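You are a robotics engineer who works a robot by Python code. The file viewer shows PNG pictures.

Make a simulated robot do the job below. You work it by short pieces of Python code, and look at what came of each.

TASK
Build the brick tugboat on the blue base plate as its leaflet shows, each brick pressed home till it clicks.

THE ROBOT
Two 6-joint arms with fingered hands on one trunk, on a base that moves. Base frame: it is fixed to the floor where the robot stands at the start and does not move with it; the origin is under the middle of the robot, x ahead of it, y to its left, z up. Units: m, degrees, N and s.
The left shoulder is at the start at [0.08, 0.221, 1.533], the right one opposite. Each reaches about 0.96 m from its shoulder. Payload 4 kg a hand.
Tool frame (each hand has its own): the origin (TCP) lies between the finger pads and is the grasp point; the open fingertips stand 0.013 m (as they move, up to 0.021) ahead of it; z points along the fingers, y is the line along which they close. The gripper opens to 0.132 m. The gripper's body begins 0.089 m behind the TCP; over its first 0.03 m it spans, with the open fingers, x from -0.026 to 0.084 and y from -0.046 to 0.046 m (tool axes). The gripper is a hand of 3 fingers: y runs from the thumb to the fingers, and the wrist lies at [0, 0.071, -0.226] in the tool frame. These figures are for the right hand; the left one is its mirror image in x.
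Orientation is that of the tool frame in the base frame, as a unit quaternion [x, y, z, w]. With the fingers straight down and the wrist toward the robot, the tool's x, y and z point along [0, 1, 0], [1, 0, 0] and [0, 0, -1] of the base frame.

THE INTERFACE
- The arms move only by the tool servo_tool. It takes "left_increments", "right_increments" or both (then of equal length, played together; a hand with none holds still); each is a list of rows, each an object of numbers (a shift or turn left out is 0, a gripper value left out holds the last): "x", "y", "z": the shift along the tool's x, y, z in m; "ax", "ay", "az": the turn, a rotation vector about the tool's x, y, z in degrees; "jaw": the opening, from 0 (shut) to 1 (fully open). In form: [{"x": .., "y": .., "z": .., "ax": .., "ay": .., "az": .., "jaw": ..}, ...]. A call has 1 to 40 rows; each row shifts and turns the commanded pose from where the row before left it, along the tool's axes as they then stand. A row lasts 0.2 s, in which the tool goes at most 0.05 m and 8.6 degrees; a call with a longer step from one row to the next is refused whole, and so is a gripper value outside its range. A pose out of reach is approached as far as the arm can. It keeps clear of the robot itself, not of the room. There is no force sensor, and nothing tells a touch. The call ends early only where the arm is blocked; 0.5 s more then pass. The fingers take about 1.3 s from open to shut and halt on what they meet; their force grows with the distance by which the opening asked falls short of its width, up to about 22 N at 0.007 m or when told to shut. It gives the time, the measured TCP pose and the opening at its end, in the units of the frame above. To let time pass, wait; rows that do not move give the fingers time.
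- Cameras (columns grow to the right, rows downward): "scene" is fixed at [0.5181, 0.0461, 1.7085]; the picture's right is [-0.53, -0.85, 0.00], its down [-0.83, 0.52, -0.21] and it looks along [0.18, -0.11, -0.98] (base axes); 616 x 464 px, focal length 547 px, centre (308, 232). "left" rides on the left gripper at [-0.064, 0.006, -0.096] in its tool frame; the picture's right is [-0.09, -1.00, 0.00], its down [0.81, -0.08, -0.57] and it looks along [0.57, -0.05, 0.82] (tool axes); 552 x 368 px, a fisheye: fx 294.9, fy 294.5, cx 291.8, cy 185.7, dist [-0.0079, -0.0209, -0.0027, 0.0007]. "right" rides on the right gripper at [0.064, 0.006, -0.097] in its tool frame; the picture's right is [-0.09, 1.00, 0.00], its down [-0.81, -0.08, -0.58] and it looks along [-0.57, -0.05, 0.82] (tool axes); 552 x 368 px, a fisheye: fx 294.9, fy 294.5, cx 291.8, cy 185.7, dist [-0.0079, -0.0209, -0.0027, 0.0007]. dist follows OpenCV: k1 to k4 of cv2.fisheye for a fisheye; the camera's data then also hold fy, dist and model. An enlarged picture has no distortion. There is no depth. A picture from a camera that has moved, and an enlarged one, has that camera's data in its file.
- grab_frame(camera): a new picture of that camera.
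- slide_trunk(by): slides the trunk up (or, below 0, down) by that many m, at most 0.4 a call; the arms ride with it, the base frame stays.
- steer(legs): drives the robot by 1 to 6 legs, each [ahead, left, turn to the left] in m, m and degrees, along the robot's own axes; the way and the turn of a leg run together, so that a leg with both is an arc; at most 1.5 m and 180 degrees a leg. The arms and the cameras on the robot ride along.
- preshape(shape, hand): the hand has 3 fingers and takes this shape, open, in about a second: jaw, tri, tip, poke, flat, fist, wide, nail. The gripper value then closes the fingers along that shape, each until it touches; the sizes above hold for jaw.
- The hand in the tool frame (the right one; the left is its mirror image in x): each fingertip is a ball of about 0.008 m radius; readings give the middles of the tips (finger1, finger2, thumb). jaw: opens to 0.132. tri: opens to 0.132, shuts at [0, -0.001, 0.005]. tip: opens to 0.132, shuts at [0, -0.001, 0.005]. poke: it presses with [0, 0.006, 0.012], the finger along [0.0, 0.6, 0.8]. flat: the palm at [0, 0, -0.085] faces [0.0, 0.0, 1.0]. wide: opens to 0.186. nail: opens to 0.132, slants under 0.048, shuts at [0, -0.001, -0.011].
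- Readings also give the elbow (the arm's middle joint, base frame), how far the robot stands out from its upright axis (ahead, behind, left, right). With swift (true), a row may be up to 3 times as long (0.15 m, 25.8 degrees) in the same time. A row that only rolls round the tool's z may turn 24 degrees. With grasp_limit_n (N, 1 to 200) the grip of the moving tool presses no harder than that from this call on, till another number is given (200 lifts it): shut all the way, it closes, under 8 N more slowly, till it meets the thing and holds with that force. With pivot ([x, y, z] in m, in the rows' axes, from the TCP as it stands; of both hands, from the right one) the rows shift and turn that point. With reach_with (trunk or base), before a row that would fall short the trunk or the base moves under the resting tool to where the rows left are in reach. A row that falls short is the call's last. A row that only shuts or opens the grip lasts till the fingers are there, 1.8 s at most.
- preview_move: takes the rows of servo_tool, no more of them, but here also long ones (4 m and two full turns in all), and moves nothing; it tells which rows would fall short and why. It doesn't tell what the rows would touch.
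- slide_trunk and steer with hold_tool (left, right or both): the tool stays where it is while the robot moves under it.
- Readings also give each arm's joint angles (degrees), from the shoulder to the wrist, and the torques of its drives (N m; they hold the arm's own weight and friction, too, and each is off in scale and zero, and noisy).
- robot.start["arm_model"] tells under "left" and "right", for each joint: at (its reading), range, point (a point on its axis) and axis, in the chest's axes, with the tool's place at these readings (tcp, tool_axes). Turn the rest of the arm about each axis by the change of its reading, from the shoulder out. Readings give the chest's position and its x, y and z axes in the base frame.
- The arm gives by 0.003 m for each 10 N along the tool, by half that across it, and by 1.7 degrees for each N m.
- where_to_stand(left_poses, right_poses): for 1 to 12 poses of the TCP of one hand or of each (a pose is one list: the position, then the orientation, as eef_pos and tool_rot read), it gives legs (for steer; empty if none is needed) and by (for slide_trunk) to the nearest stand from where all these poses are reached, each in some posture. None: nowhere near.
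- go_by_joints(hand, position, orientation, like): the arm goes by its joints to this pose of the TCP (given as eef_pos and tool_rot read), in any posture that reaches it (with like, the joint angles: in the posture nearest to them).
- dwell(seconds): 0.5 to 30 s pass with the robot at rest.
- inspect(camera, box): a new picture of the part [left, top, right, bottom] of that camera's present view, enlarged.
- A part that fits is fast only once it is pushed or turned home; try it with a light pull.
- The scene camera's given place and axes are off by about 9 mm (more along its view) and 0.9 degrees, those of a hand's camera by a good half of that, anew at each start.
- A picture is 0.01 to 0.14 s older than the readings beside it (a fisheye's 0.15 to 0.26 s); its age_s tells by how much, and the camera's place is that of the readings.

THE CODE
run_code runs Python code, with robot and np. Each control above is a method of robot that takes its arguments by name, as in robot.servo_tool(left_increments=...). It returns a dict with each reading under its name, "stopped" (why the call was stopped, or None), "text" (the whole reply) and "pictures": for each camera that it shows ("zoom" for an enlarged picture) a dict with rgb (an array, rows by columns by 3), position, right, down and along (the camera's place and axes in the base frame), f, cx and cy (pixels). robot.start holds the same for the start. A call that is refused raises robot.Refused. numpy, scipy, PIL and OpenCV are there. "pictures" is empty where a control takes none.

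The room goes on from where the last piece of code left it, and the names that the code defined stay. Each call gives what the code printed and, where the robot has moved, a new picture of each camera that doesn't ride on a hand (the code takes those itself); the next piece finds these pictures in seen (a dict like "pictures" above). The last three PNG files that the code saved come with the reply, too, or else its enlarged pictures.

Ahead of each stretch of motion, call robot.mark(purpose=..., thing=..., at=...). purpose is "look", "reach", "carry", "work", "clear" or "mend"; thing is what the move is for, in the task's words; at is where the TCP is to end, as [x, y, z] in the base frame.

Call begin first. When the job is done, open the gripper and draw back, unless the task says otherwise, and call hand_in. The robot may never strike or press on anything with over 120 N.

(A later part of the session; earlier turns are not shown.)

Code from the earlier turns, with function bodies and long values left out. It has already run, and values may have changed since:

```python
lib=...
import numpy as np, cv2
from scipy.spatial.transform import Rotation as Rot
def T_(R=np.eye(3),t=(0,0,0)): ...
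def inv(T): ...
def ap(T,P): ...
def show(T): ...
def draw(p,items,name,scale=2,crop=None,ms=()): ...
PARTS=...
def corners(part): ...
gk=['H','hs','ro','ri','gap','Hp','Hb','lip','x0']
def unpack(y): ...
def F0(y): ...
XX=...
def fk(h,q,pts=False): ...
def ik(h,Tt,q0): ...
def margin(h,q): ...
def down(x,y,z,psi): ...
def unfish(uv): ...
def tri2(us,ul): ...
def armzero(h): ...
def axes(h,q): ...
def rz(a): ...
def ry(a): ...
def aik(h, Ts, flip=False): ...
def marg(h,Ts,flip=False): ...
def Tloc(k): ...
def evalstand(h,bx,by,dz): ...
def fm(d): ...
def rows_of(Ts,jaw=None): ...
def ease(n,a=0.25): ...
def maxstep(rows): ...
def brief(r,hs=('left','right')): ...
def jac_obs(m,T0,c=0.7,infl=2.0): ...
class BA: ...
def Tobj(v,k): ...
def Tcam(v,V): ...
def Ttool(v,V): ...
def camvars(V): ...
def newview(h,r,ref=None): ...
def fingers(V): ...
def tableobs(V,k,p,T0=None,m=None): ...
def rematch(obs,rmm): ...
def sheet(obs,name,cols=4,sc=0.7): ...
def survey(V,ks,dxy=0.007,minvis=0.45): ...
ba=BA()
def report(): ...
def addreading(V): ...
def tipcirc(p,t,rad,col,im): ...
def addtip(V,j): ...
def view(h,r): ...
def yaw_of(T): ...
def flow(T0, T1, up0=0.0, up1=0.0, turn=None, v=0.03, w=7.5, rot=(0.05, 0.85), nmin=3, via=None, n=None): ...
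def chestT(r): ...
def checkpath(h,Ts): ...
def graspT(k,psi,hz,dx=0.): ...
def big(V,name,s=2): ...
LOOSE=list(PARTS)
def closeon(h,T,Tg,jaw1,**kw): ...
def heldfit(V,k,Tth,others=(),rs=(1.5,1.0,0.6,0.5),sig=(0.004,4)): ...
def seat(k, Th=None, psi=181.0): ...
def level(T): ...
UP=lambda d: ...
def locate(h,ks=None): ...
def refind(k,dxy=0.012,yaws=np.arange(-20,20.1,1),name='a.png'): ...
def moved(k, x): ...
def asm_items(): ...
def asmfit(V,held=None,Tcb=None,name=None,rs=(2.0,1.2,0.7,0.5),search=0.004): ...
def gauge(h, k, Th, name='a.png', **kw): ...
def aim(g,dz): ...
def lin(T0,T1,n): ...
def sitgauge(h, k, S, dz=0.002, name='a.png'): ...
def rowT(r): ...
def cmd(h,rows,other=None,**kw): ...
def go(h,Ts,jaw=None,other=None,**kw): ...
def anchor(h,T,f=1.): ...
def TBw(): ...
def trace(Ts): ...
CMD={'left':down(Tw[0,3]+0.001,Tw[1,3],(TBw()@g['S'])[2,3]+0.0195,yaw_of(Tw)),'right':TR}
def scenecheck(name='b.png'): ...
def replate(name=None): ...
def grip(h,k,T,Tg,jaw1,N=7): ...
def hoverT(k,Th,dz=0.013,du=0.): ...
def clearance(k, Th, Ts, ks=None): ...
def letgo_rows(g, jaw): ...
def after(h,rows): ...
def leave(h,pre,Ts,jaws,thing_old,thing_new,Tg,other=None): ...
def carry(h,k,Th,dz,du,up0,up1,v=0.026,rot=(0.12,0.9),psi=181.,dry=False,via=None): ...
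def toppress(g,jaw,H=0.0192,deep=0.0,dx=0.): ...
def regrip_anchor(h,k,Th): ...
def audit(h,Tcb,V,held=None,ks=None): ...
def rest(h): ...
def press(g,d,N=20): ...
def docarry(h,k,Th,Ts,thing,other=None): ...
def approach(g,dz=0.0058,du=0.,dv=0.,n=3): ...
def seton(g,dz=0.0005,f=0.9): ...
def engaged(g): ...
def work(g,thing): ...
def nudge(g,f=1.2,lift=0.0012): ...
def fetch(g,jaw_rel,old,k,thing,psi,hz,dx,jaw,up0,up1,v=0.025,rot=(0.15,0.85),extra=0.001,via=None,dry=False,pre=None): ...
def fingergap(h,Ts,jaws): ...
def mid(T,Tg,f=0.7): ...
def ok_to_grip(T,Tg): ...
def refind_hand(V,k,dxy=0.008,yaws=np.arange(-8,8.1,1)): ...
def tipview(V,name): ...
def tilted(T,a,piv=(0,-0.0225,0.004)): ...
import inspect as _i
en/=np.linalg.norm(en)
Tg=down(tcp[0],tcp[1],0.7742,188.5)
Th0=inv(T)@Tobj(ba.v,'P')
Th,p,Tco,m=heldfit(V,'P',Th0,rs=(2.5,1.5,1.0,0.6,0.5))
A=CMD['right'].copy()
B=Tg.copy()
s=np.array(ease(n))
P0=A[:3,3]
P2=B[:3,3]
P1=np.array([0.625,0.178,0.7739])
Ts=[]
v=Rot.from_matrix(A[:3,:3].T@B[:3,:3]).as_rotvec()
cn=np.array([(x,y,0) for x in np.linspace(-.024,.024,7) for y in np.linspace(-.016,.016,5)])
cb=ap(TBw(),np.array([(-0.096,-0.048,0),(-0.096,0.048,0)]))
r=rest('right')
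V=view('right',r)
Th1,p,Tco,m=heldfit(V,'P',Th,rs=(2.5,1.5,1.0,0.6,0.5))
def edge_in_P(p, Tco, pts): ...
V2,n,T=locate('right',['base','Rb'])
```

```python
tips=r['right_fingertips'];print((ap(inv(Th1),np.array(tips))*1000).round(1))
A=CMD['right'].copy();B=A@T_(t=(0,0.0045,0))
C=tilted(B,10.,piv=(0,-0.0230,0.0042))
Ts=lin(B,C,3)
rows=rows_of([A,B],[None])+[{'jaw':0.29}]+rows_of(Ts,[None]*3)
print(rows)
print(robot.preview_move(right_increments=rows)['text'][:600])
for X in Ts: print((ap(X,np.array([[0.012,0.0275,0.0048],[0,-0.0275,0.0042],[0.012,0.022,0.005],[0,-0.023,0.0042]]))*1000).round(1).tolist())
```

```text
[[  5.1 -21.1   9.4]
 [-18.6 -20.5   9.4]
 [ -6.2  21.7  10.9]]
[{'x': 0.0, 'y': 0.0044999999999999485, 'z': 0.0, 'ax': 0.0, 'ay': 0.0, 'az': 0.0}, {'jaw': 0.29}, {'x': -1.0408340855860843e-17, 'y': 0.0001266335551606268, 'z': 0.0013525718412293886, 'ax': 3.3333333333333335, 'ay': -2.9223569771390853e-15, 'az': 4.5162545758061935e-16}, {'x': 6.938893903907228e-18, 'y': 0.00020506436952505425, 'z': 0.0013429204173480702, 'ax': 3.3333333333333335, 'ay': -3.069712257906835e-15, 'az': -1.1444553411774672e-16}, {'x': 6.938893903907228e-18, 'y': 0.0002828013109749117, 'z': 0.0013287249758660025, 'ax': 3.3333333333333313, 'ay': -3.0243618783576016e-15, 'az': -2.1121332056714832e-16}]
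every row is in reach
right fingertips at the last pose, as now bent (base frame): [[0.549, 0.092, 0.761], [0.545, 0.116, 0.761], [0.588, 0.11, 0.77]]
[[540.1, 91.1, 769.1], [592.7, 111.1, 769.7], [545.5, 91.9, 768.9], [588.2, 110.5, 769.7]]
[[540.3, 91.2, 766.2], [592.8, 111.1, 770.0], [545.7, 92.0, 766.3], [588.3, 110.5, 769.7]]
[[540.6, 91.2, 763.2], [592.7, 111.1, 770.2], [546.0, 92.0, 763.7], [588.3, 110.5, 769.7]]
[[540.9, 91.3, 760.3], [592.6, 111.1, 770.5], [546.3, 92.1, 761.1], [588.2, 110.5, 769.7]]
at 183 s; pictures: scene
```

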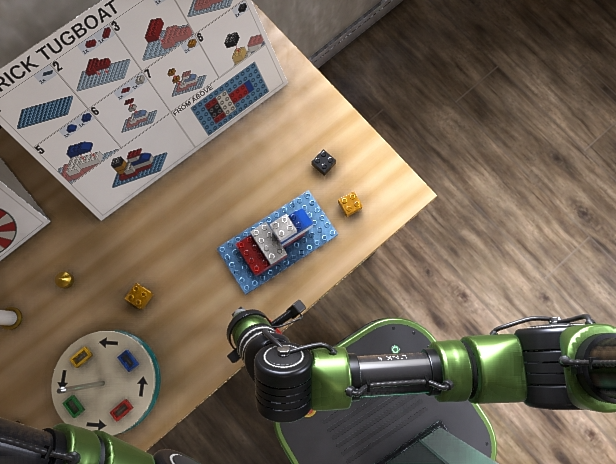

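```python
r=cmd('right',rows);r=rest('right');print(r['right_fingertips'],r['right_eef_pos'],r['right_tool_rot'],r['right_joint torques'])
V=view('right',r);big(V,'a.png',2)
Thg=inv(C)@B@Th1
Th2,p,Tco,m=heldfit(V,'P',Thg,rs=(3.5,2.5,1.5,1.0,0.6,0.5),sig=(0.004,4));draw(p,[(PARTS['P'],Tco)],'b.png',1.5)
print((ap(inv(Th2),np.array(r['right_fingertips']))*1000).round(1))
```

```text
t 185.4 stopped None chest [0.2436, 0.0013, 1.3812] base [0.2448, 0.0015, -0.1]
right [0.5667, 0.1064, 0.7701] [0.753, -0.652, 0.057, -0.066] w 0.0397 q [-66.8, -6.3, 0.0, 98.3, -44.9, -67.7, -113.0] tq [-0.29, 6.63, -0.05, 7.15, -0.67, 0.02, 0.01]
[[0.0115, 0.0271, 0.0049], [-0.0118, 0.0263, 0.0044], [0.0006, -0.0287, 0.0034]] [0.5667, 0.1066, 0.77] [0.753, -0.652, 0.058, -0.065] [-0.07, 6.47, -0.69, 6.78, -0.34, 0.03, -0.03]
in hand xyz 7.33 0.89 8.78 mm  rpy 169.78 -0.18 -0.80 res 0.24 n 279 sd [0.08 0.05 0.12 0.18 0.16 0.08]
[[  3.8 -26.5  -0.8]
 [-19.5 -25.5  -0.2]
 [ -6.3  28.3  10.5]]
at 186 s; pictures: scene, a.png, b.png
```

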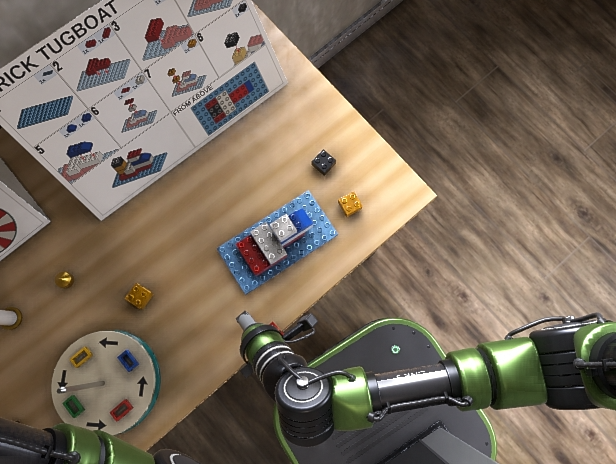

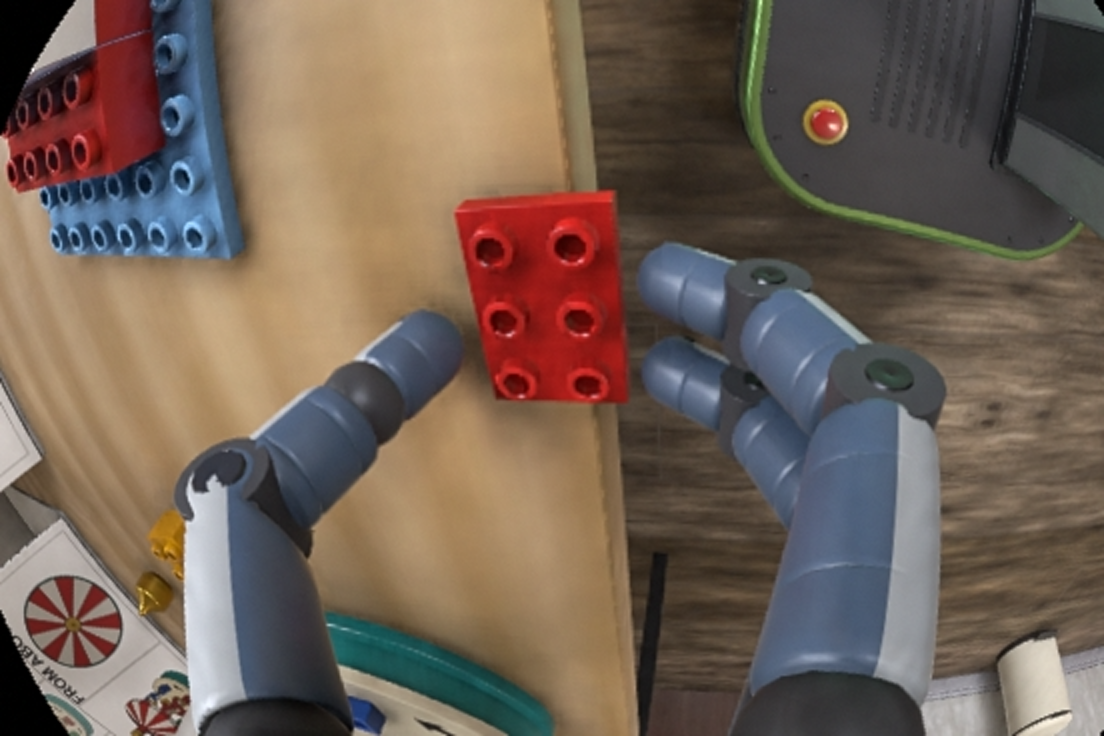

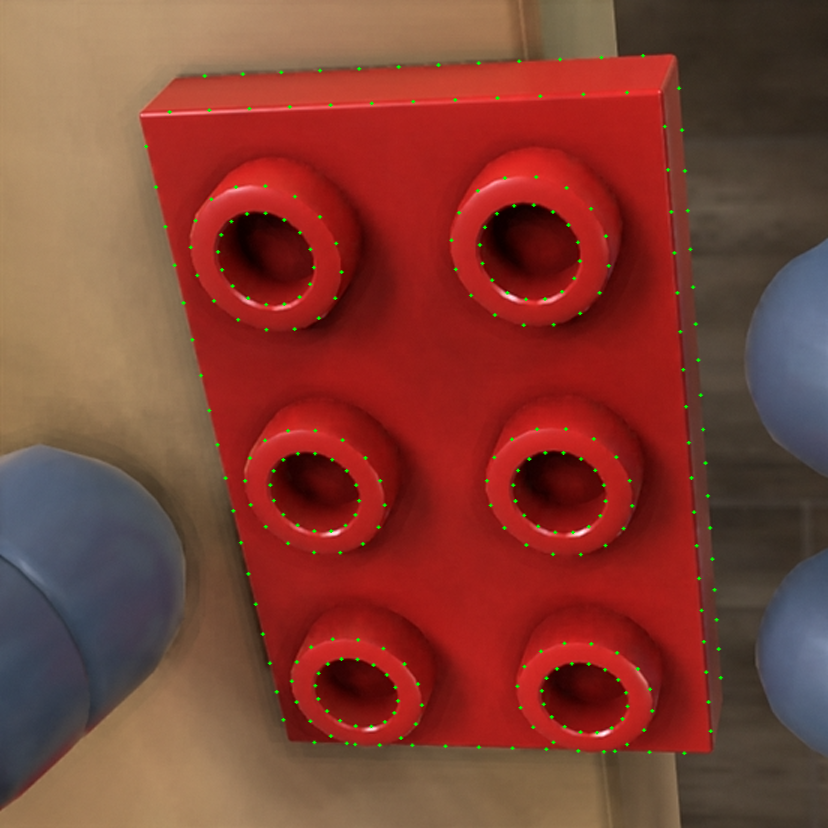

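```python
r=cmd('right',[{'jaw':0.0}],grasp_limit_n=4);r=rest('right');print(r['right_fingertips'],r['right_gripper_width'],r['right_eef_pos'],r['right_joint torques'])
V=view('right',r)
Th3,p,Tco,m=heldfit(V,'P',Th2,rs=(3.5,2.5,1.5,1.0,0.6,0.5),sig=(0.004,4));draw(p,[(PARTS['P'],Tco)],'b.png',1.5)
print((ap(inv(Th3),np.array(r['right_fingertips']))*1000).round(1))
```

```text
t 186.6 stopped None chest [0.2435, 0.0013, 1.3812] base [0.2448, 0.0014, -0.1]
right [0.5667, 0.1067, 0.7702] [0.753, -0.652, 0.058, -0.065] w 0.0297 q [-66.8, -6.2, 0.0, 98.3, -44.9, -67.8, -113.1] tq [0.27, 5.93, -0.15, 6.14, -0.52, 0.16, 0.1]
[[0.0116, 0.0219, 0.0055], [-0.0127, 0.0213, 0.005], [-0.0008, -0.0242, 0.0043]] 0.0289 [0.5668, 0.1067, 0.7705] [-0.11, 4.58, 0.09, 6.84, -0.34, -0.02, -0.01]
in hand xyz 7.47 -0.05 9.56 mm  rpy 169.40 0.01 0.62 res 0.25 n 246 sd [0.09 0.06 0.13 0.21 0.15 0.09]
[[  4.4 -22.3  -0. ]
 [-19.9 -22.    0.5]
 [ -8.5  22.7   9.6]]
at 187 s; pictures: scene, b.png
```

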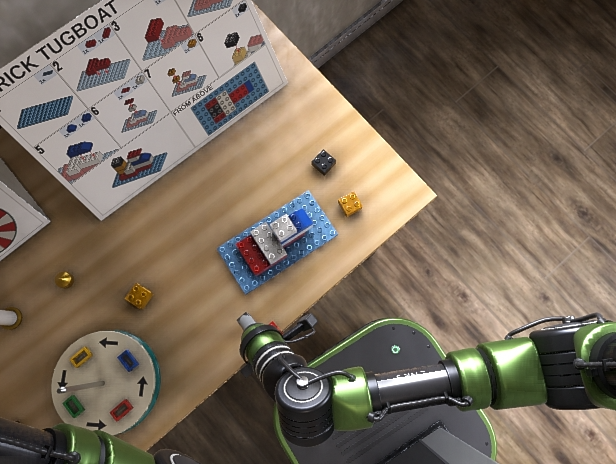

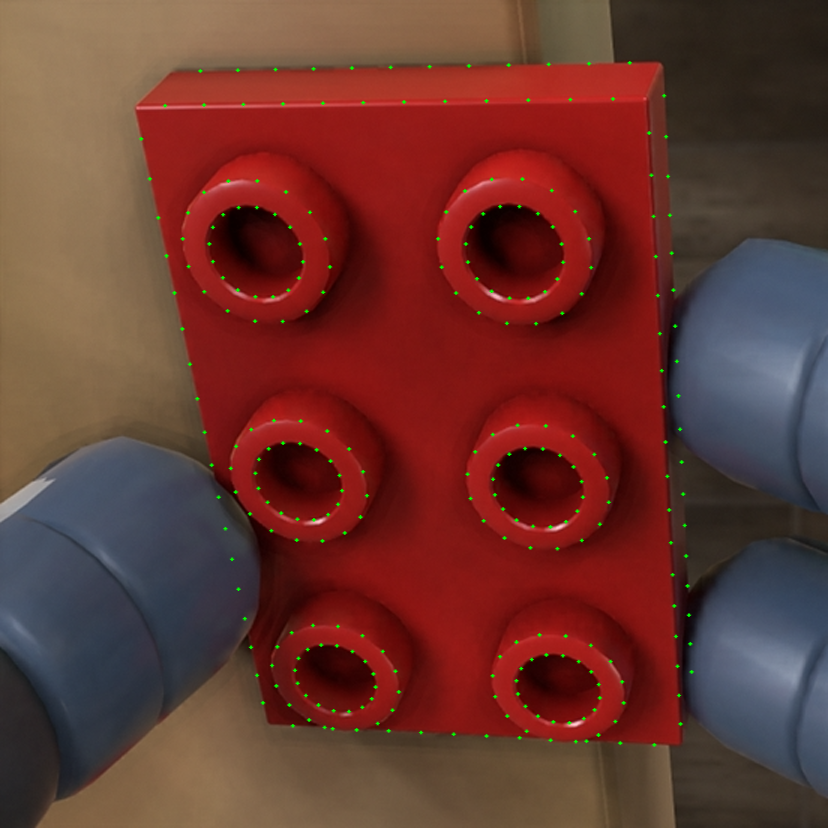

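```python
A=CMD['right'].copy()
robot.mark(purpose='carry',thing='thin red plate',at=(A[:3,3]+[0.003,0,0.014]).tolist())
Ts=[A]+[T_(t=(en[0]*a,en[1]*a,b))@A for a,b in((0.0003,0.003),(0.0015,0.008),(0.004,0.014))]
r=go('right',Ts);r=rest('right');print(r['right_fingertips'],r['right_gripper_width'],r['right_eef_pos'])
V=view('right',r)
Th4,p,Tco,m=heldfit(V,'P',Th3,rs=(3.5,2.5,1.5,1.0,0.6,0.5),sig=(0.004,4));draw(p,[(PARTS['P'],Tco)],'b.png',1.5)
print((ap(inv(Th4),np.array(r['right_fingertips']))*1000).round(1))
```

```text
t 188.3 stopped None chest [0.2436, 0.0013, 1.3812] base [0.2448, 0.0014, -0.1]
right [0.571, 0.1074, 0.7824] [0.753, -0.652, 0.058, -0.065] w 0.0257 q [-66.1, -6.0, 0.0, 100.3, -44.0, -68.9, -115.4] tq [0.19, 6.21, -0.5, 6.93, -0.72, 0.15, 0.12]
[[0.0114, 0.0195, 0.0049], [-0.0124, 0.0195, 0.0051], [0.0004, -0.0201, 0.0028]] 0.026 [0.5711, 0.1073, 0.7823]
in hand xyz 8.27 -0.67 10.18 mm  rpy 165.27 1.75 2.18 res 1.50 n 196 sd [0.12 0.11 0.17 0.32 0.24 0.15]
[[  4.1 -20.7  -0.1]
 [-19.7 -21.7   0.2]
 [ -8.4  16.5  12.3]]
at 189 s; pictures: scene, b.png
```

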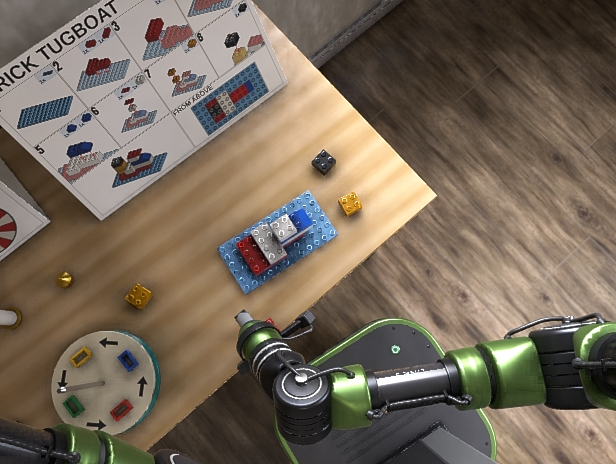

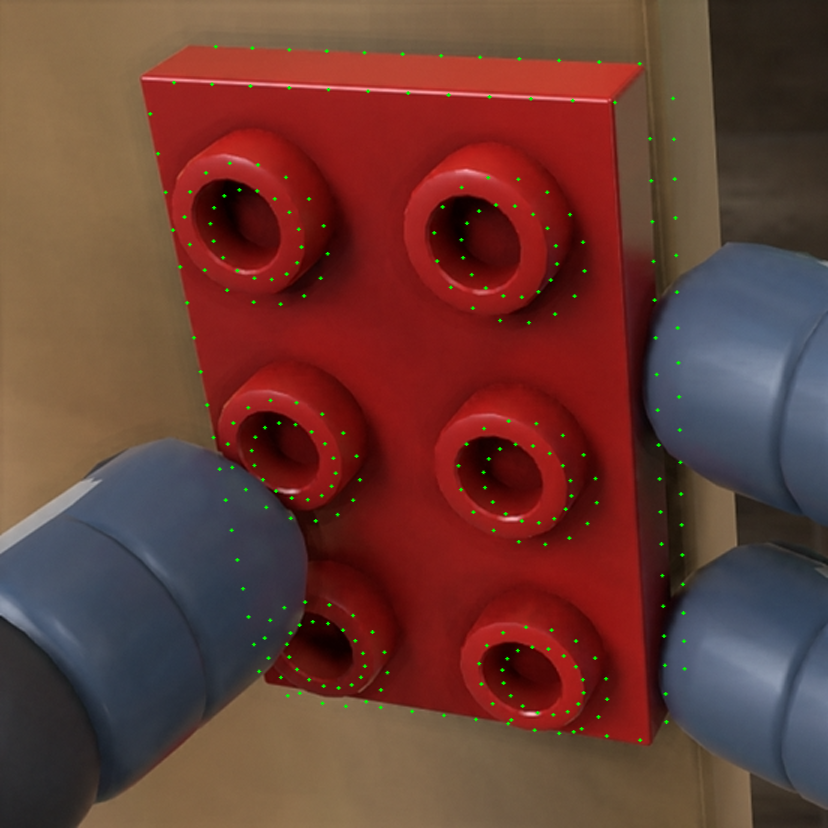

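```python
best=[]
for a in (6,10,14,18):
    piv=np.array([0,-0.016,0]);G=Th3@T_(t=piv)@T_(Rot.from_euler('x',-a,degrees=True).as_matrix())@T_(t=-piv);G[1,3]-=0.002
    Tq,p,Tco,m=heldfit(V,'P',G,rs=(3.5,2.5,1.5,1.0,0.6,0.5),sig=(0.006,8));best.append((Tq,p,Tco))
```

```text
Traceback (most recent call last):
  File "code112", line 4, in <module>
    Tq,p,Tco,m=heldfit(V,'P',G,rs=(3.5,2.5,1.5,1.0,0.6,0.5),sig=(0.006,8));best.append((Tq,p,Tco))
               ~~~~~~~^^^^^^^^^^^^^^^^^^^^^^^^^^^^^^^^^^^^^^^^^^^^^^^^^^^^
  File "code24", line 8, in heldfit
    p=zoom(h,boxfor(h,ap(Tco,corners(PARTS[k])),6));V['sph']=fingers(V)
                             ~~~~~~~^^^^^^^^^^
IndexError: only integers, slices (`:`), ellipsis (`...`), numpy.newaxis (`None`) and integer or boolean arrays are valid indices
at 189 s; pictures: none, as the robot has not moved
```

```python
import dis
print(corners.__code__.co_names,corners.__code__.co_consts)
users={}
for n_,f_ in list(globals().items()):
    if hasattr(f_,'__code__'):
        def names_(co):
            s=set(i.argval for i in dis.get_instructions(co) if i.opname in('LOAD_GLOBAL','LOAD_NAME'))
            for c_ in co.co_consts:
                if hasattr(c_,'co_code'): s|=names_(c_)
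            return s
        for g_ in names_(f_.__code__):
            if g_ in globals() and not callable(globals()[g_]): users.setdefault(g_,[]).append(n_)
for cl in [type(PARTS['P']),type(ba)]:
    for n_,f_ in vars(cl).items():
        if hasattr(f_,'__code__'):
            for g_ in names_(f_.__code__):
                if g_ in globals() and not callable(globals()[g_]): users.setdefault(g_,[]).append(cl.__name__+'.'+n_)
for k_,v_ in users.items(): print(k_,type(globals()[k_]).__name__,v_[:8])
```

```text
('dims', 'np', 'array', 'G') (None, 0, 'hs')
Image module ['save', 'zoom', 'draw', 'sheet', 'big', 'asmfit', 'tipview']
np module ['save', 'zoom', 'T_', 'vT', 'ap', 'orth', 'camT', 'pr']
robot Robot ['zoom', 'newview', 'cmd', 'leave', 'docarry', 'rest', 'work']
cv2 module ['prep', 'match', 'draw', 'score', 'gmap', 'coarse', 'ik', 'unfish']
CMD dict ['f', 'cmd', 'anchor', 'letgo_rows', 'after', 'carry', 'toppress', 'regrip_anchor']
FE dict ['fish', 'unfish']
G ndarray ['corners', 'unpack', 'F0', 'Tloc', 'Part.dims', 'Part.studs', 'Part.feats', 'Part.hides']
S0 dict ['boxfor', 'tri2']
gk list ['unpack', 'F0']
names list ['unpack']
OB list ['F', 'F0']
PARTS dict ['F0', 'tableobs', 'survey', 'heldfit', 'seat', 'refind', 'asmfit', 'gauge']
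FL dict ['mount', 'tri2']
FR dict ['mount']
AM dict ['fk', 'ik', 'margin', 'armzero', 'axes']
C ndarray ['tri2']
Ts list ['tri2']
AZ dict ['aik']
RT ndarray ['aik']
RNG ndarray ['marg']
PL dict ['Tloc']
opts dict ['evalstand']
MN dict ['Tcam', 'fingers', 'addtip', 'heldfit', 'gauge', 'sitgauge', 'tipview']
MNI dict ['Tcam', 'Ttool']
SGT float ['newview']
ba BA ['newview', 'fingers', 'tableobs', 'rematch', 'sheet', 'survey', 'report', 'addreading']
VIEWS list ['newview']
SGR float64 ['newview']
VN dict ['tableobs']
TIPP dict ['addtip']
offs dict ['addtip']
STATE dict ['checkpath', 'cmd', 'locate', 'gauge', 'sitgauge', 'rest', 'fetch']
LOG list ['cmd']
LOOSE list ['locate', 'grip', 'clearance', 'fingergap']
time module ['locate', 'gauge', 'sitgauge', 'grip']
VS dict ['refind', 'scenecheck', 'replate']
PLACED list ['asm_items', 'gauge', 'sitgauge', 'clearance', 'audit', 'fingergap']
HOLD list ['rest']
at 189 s; pictures: none, as the robot has not moved
```

```python
import gc
print(gk)
for o in gc.get_objects():
    if isinstance(o,dict) and 'hs' in o and len(o)<30: print(o)
Pc=type(PARTS['P'])
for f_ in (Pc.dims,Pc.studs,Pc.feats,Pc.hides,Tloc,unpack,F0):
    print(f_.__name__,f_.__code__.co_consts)
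print(vars(PARTS['P']).keys())
for k_,v_ in vars(PARTS['P']).items(): print(k_,str(v_)[:300])
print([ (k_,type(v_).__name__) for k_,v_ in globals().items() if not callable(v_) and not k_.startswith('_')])
```

```text
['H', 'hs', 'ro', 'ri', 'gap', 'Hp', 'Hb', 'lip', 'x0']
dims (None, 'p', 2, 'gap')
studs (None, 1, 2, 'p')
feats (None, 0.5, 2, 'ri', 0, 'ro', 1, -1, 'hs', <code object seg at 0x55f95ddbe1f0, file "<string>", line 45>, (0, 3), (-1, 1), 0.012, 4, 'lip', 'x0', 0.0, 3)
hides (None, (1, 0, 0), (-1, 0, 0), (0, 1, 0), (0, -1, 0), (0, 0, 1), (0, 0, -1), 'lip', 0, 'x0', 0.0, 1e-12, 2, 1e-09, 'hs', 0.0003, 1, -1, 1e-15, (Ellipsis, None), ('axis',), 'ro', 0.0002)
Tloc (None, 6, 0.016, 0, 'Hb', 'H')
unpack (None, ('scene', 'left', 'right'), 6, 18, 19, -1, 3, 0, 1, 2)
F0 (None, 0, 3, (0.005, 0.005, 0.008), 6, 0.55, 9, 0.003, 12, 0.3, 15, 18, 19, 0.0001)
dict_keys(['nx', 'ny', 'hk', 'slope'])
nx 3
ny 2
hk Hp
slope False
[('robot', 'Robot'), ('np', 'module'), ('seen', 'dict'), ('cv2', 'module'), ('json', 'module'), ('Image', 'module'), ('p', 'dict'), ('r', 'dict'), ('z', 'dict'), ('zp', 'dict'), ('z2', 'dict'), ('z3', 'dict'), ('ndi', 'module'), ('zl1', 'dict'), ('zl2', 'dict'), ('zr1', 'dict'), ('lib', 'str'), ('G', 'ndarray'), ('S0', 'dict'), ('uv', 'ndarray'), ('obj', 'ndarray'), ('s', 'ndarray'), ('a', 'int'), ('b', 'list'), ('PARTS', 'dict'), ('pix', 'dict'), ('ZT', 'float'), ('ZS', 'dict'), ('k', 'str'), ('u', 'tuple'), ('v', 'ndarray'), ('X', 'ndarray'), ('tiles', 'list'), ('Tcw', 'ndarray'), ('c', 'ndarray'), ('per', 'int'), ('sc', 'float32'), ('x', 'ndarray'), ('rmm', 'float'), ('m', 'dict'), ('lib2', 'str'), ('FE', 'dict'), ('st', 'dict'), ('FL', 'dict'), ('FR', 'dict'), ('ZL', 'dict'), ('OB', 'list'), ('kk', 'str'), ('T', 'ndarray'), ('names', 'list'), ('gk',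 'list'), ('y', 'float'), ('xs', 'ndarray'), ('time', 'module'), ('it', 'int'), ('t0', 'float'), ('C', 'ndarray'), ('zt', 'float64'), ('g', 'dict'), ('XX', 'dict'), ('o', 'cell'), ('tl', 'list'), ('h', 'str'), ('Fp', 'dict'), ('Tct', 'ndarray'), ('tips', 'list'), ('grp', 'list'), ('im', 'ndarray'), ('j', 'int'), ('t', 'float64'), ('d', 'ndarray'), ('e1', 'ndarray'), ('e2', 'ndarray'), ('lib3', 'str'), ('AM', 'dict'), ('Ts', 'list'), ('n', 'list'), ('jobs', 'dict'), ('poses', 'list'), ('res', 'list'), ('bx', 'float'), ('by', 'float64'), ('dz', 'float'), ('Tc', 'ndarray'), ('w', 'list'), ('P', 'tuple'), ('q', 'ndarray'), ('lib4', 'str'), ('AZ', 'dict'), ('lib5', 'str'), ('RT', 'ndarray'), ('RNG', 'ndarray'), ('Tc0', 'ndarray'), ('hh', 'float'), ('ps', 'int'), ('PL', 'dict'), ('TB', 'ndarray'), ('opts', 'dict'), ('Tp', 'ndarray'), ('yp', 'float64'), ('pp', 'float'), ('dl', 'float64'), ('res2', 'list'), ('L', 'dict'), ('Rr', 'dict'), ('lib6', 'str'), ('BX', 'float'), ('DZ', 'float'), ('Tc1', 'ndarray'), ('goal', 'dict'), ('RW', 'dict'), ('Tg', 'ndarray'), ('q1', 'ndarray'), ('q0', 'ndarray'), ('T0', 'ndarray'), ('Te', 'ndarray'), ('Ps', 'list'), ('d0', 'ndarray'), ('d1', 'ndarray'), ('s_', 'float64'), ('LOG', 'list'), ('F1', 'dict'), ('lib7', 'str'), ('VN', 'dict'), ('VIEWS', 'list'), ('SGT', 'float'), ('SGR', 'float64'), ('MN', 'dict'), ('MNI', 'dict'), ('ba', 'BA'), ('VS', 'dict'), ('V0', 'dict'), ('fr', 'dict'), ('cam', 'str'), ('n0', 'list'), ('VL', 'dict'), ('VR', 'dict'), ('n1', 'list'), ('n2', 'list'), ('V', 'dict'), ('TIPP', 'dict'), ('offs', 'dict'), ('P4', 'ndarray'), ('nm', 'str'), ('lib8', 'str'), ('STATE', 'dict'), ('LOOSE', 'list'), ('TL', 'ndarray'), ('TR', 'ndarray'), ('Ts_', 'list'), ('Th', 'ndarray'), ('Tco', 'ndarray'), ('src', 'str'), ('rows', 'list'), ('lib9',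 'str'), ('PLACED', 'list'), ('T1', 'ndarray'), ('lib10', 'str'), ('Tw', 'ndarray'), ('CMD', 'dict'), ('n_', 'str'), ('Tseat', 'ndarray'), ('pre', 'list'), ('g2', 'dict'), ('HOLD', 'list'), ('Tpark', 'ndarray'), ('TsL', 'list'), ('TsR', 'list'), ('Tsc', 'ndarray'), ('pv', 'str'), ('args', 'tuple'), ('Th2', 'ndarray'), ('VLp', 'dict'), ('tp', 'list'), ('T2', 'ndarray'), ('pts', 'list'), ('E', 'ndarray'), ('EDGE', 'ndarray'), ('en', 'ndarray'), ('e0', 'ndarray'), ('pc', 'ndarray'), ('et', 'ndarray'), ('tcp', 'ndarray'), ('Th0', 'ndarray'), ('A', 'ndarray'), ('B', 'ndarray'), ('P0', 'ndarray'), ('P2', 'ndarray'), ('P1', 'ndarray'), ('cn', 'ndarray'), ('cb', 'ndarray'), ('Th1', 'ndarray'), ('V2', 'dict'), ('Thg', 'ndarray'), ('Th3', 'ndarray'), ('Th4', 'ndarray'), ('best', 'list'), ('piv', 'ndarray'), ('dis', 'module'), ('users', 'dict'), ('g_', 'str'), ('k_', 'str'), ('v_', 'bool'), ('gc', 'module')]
at 189 s; pictures: none, as the robot has not moved
```

```python
print(lib[:5000])
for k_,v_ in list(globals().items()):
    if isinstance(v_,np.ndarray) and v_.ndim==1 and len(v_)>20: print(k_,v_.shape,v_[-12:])
print({k_:(np.shape(v_)) for k_,v_ in XX.items()})
dis.dis(unpack)
```

```text
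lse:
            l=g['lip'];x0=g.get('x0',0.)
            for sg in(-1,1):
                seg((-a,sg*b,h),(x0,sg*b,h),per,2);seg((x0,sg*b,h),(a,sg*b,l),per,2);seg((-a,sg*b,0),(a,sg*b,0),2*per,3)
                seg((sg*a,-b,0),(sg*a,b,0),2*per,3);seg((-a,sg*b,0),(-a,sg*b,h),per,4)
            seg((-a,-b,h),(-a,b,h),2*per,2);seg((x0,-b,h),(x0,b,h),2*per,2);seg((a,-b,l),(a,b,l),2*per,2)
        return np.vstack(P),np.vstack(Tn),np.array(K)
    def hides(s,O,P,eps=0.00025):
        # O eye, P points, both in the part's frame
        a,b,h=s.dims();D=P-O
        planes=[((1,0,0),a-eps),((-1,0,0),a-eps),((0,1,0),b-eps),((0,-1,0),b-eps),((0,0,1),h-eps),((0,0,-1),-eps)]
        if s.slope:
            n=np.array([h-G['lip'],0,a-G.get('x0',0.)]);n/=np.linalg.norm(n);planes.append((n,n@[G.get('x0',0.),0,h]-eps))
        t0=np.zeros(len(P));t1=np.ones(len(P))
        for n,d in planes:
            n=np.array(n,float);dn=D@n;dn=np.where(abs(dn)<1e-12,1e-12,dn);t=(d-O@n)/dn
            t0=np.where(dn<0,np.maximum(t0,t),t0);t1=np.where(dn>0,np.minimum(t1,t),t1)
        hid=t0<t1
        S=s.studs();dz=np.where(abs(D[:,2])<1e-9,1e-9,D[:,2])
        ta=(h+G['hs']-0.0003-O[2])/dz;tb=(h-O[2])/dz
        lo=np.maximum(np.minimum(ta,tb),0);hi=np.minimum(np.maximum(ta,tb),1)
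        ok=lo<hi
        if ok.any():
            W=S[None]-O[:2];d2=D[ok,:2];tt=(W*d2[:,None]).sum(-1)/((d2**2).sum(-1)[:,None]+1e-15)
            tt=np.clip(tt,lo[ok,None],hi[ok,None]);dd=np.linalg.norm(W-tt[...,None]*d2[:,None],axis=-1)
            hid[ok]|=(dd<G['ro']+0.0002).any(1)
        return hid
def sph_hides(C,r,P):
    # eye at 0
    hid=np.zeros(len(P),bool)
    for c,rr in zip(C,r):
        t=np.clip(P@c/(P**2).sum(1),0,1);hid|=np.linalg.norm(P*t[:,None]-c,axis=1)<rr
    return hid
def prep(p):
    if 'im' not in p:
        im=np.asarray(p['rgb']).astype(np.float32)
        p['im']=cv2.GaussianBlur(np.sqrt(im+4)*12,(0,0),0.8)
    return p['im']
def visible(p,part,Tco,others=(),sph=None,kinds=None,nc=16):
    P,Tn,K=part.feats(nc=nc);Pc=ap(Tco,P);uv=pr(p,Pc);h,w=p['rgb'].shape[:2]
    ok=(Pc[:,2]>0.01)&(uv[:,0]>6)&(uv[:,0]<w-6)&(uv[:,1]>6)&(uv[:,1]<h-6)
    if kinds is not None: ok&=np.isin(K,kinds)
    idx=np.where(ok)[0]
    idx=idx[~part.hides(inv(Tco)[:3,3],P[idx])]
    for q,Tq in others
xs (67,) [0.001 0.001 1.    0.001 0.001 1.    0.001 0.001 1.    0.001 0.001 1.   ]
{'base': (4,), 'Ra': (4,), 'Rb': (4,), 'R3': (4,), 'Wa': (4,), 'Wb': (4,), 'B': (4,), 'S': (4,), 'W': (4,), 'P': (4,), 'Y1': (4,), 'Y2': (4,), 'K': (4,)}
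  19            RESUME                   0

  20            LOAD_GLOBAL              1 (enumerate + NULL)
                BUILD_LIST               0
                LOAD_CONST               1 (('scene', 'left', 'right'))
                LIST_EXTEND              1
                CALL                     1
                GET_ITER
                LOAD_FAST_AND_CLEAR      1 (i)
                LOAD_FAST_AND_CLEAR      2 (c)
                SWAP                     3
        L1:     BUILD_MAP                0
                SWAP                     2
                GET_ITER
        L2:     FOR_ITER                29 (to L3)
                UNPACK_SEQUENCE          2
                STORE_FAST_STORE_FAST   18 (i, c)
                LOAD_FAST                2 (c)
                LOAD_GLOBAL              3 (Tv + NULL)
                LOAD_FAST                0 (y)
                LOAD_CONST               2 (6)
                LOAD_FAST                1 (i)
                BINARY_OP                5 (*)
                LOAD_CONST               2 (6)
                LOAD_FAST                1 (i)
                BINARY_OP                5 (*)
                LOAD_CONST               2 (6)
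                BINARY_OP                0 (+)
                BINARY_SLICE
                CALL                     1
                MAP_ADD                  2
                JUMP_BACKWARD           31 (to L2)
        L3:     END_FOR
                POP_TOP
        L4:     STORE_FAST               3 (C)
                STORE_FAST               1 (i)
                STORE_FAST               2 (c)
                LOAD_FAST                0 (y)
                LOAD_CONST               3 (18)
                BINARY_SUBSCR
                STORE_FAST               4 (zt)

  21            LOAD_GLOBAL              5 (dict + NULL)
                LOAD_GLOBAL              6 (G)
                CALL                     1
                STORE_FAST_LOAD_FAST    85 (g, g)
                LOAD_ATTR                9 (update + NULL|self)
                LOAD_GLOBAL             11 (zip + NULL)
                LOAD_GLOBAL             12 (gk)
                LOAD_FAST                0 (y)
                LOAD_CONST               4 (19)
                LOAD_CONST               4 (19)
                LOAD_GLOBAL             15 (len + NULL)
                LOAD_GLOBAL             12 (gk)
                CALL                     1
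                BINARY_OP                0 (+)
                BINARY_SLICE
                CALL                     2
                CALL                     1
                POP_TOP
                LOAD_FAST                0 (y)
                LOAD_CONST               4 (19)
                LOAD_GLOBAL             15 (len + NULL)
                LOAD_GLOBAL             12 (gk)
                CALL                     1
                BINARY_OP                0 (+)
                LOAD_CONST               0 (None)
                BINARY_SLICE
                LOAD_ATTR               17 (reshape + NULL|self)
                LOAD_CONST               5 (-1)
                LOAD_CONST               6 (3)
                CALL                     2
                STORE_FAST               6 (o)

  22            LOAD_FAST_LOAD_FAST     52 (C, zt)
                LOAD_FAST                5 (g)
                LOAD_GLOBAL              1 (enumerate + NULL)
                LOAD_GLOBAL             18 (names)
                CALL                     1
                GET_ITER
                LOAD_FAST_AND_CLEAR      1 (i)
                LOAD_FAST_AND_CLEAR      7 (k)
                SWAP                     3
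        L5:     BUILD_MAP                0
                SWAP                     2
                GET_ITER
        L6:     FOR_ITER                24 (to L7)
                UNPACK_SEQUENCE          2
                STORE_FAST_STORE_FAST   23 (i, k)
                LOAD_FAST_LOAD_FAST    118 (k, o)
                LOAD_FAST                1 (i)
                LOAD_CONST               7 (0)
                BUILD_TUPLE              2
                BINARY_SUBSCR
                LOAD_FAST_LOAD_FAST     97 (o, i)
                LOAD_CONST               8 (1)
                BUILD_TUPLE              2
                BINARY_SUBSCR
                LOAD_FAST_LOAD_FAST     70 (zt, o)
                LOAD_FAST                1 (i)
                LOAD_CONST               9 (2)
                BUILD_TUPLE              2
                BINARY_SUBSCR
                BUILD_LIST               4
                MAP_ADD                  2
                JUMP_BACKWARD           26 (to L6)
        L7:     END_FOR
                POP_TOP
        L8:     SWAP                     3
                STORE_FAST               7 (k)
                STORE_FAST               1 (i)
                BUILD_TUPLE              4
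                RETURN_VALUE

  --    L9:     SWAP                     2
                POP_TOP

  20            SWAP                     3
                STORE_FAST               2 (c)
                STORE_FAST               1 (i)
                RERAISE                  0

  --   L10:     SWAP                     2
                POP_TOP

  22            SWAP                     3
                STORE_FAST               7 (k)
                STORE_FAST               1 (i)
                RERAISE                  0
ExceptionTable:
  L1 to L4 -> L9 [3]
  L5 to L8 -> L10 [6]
at 189 s; pictures: none, as the robot has not moved
```

```python
import re,linecache
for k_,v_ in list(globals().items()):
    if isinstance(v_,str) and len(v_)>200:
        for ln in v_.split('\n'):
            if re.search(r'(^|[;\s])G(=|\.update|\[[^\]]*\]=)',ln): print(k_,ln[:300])
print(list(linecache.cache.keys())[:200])
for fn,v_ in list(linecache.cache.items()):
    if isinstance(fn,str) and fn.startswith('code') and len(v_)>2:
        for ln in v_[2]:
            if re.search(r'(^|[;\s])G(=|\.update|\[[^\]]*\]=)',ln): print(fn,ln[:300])
print([k_ for k_ in ba.v.keys() if not k_.startswith('v')],vars(ba).keys())
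```

```text
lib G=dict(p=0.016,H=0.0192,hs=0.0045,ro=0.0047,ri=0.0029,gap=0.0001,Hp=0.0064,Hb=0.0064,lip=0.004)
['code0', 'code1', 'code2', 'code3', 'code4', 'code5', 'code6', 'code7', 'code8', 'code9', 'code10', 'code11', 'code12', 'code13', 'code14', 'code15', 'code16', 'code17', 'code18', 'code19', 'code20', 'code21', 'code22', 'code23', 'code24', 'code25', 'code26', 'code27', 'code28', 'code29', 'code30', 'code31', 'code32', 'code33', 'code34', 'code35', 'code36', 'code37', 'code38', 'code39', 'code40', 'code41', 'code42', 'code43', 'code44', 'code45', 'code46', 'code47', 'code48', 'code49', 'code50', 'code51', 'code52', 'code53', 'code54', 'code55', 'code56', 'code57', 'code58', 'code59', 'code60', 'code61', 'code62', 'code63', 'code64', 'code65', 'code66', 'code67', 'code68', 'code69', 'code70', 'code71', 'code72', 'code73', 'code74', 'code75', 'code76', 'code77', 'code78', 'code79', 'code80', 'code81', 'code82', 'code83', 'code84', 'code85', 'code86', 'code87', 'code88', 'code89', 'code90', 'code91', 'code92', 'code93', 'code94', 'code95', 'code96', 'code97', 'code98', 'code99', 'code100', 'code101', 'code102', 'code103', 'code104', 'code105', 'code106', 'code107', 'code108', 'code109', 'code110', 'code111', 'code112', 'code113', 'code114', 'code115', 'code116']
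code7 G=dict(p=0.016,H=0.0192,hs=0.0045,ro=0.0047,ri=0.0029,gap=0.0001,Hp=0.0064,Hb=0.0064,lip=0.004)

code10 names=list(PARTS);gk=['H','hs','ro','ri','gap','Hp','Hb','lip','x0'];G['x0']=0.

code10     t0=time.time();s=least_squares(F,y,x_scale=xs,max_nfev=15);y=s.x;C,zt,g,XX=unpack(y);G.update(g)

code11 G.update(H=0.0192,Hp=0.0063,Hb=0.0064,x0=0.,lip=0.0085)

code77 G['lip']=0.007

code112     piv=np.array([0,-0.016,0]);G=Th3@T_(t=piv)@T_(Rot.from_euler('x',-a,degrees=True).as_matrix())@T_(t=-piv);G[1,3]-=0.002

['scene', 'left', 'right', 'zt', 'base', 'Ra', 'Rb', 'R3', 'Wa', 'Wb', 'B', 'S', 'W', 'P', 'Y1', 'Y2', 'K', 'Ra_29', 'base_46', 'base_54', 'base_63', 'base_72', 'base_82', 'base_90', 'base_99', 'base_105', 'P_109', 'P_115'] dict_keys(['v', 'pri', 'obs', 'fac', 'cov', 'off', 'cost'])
at 189 s; pictures: none, as the robot has not moved
```

```python
print({k_:np.shape(v_) for k_,v_ in m.items()})
Pm=m['P'];print(np.unique(Pm[:,2].round(7)))
top=Pm[Pm[:,2]>0.009];cs=np.array([(x_,y_) for x_ in(-.016,0,.016) for y_ in(-.008,.008)])
print(np.unique(np.linalg.norm(top[:,None,:2]-cs[None],axis=2).min(1).round(7)),abs(Pm[:,0]).max(),abs(Pm[:,1]).max())
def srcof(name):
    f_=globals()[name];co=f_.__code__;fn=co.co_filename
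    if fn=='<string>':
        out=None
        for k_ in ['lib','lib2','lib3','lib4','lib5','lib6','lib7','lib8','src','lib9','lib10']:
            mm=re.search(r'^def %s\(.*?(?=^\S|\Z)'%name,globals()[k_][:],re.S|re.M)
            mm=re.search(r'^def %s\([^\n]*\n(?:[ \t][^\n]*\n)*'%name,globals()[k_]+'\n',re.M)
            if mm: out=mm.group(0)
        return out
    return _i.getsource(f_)
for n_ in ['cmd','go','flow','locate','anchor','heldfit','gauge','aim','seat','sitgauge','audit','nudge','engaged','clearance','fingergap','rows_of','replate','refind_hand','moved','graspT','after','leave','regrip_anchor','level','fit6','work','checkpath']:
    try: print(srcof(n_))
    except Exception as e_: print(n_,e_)
```

```text
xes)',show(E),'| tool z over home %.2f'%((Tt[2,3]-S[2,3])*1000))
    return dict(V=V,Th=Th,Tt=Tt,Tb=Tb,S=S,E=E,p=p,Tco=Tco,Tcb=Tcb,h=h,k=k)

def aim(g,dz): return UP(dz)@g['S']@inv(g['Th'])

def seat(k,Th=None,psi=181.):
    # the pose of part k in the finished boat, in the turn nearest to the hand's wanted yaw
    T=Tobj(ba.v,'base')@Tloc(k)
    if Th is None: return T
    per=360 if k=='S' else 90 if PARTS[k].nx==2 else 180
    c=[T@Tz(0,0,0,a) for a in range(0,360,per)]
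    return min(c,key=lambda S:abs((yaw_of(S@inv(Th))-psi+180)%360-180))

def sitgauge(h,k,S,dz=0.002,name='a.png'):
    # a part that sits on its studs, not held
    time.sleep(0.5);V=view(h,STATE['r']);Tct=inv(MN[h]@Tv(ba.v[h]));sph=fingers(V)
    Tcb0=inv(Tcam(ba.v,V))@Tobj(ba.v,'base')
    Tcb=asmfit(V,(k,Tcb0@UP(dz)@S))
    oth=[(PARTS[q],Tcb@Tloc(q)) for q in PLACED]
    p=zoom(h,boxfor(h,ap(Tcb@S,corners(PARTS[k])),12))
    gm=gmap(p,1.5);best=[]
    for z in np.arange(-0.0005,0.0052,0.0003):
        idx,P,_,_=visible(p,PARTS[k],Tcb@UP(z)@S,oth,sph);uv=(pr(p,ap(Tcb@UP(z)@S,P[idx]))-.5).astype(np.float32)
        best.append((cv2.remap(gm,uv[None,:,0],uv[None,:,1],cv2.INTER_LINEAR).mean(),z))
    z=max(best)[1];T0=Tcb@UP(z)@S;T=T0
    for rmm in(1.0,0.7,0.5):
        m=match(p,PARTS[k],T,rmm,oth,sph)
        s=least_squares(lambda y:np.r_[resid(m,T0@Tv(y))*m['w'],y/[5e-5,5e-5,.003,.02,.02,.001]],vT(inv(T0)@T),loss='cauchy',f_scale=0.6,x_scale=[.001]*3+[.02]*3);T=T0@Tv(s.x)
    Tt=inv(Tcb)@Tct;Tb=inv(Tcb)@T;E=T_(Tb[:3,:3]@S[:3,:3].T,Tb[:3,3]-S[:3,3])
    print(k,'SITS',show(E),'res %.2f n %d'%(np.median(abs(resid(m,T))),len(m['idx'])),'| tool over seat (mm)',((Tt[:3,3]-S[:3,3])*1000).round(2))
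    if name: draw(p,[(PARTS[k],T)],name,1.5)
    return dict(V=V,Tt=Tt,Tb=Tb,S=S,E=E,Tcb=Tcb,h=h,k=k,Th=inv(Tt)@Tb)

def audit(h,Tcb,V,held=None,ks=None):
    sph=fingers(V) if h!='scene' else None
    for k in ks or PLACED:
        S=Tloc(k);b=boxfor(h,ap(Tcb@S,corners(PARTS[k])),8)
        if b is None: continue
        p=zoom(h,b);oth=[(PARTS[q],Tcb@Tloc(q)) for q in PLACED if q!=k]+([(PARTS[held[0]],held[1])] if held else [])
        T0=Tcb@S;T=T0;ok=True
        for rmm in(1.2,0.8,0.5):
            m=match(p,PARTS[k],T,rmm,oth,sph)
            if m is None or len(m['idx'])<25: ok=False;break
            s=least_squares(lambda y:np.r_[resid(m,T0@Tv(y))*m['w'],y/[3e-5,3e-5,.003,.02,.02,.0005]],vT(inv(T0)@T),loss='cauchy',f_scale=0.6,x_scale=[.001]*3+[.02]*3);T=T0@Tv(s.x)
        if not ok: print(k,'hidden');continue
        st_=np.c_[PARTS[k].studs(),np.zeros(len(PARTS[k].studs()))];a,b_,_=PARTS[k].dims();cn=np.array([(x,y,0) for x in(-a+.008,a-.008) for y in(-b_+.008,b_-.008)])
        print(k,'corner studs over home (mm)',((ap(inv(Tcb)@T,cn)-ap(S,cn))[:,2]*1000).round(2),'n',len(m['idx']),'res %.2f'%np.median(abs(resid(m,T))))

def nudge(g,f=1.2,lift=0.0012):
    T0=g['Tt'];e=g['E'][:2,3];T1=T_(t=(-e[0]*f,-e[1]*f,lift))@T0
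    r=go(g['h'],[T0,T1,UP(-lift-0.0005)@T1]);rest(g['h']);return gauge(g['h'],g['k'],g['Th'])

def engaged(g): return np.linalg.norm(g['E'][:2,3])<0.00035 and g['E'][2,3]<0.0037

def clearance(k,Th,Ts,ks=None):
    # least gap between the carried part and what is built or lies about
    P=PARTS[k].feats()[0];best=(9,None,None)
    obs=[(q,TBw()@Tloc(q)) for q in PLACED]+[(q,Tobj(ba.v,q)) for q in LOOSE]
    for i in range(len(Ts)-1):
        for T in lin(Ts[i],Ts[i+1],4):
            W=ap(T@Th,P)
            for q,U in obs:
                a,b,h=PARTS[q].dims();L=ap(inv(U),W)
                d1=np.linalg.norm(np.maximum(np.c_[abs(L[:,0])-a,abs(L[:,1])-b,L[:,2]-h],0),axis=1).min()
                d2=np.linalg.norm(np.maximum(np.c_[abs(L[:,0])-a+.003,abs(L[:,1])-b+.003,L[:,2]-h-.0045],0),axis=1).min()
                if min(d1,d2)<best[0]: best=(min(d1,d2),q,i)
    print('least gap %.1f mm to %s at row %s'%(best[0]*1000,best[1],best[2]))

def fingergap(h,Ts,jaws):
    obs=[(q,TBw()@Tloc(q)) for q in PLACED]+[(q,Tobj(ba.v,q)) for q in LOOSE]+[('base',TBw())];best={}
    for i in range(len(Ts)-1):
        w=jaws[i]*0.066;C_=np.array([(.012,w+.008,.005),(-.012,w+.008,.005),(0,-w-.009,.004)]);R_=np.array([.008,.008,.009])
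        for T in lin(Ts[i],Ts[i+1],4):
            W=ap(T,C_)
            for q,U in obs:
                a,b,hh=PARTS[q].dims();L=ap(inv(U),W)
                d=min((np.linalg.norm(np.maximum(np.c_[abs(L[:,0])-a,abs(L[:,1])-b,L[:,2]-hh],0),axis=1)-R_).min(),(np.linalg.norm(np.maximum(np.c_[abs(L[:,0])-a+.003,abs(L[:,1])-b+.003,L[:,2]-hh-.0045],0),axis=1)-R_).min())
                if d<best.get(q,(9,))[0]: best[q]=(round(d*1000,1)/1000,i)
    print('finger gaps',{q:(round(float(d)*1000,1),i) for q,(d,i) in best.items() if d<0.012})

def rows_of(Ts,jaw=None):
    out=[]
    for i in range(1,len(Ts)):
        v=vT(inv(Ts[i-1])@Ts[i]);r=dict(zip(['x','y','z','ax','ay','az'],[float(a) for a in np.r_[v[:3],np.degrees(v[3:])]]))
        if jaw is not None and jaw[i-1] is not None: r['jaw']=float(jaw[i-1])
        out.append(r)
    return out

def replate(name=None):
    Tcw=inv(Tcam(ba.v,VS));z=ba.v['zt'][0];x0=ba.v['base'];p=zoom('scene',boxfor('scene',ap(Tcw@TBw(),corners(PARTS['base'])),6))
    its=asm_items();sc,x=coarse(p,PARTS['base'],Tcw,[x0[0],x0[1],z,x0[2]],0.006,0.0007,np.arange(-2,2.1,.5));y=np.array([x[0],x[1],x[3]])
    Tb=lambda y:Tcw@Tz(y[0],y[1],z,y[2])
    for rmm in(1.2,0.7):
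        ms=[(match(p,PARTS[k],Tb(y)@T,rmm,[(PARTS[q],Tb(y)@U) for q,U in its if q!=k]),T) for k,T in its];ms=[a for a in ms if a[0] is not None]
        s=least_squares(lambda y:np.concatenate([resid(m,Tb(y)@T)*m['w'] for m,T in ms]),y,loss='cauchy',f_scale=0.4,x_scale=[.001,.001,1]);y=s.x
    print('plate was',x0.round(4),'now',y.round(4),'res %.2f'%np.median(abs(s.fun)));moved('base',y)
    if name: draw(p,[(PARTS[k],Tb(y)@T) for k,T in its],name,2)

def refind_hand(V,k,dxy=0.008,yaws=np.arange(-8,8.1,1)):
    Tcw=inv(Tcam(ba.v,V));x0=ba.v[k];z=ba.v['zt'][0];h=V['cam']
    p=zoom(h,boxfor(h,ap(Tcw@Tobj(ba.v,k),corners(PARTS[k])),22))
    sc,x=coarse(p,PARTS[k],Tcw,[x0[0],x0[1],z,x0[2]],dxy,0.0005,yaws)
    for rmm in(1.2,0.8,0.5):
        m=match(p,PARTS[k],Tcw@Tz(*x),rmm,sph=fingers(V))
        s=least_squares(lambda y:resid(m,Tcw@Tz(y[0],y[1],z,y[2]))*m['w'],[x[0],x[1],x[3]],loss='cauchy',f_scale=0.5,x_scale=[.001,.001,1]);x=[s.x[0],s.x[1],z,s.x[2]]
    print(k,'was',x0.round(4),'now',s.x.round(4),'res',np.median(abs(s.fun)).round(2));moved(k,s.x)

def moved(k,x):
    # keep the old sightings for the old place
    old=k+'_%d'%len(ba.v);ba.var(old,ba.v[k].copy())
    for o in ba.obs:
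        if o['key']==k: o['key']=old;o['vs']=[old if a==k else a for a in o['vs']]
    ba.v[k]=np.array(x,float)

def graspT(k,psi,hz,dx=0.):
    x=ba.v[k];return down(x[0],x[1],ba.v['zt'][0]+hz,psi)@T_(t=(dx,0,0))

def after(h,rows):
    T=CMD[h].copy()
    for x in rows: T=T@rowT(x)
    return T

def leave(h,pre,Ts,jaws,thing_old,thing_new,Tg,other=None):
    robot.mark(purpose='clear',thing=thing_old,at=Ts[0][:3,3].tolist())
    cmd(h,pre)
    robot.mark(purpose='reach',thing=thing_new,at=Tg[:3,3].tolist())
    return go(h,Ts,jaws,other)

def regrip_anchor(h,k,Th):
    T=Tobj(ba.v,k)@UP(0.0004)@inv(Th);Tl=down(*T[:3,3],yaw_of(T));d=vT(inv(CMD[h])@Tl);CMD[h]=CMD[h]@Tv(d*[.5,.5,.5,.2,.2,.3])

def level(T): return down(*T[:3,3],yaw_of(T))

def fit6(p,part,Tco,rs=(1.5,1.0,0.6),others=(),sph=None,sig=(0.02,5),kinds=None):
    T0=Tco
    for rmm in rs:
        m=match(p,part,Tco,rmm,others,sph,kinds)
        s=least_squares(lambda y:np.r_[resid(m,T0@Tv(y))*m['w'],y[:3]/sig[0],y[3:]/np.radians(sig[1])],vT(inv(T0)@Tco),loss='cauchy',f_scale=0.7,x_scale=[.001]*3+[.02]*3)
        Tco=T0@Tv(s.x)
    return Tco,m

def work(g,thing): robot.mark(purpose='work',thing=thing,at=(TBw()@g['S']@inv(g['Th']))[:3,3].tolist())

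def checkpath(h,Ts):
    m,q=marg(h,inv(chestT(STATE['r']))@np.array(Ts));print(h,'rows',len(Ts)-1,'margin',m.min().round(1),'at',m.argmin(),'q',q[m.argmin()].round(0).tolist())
at 189 s; pictures: none, as the robot has not moved
```

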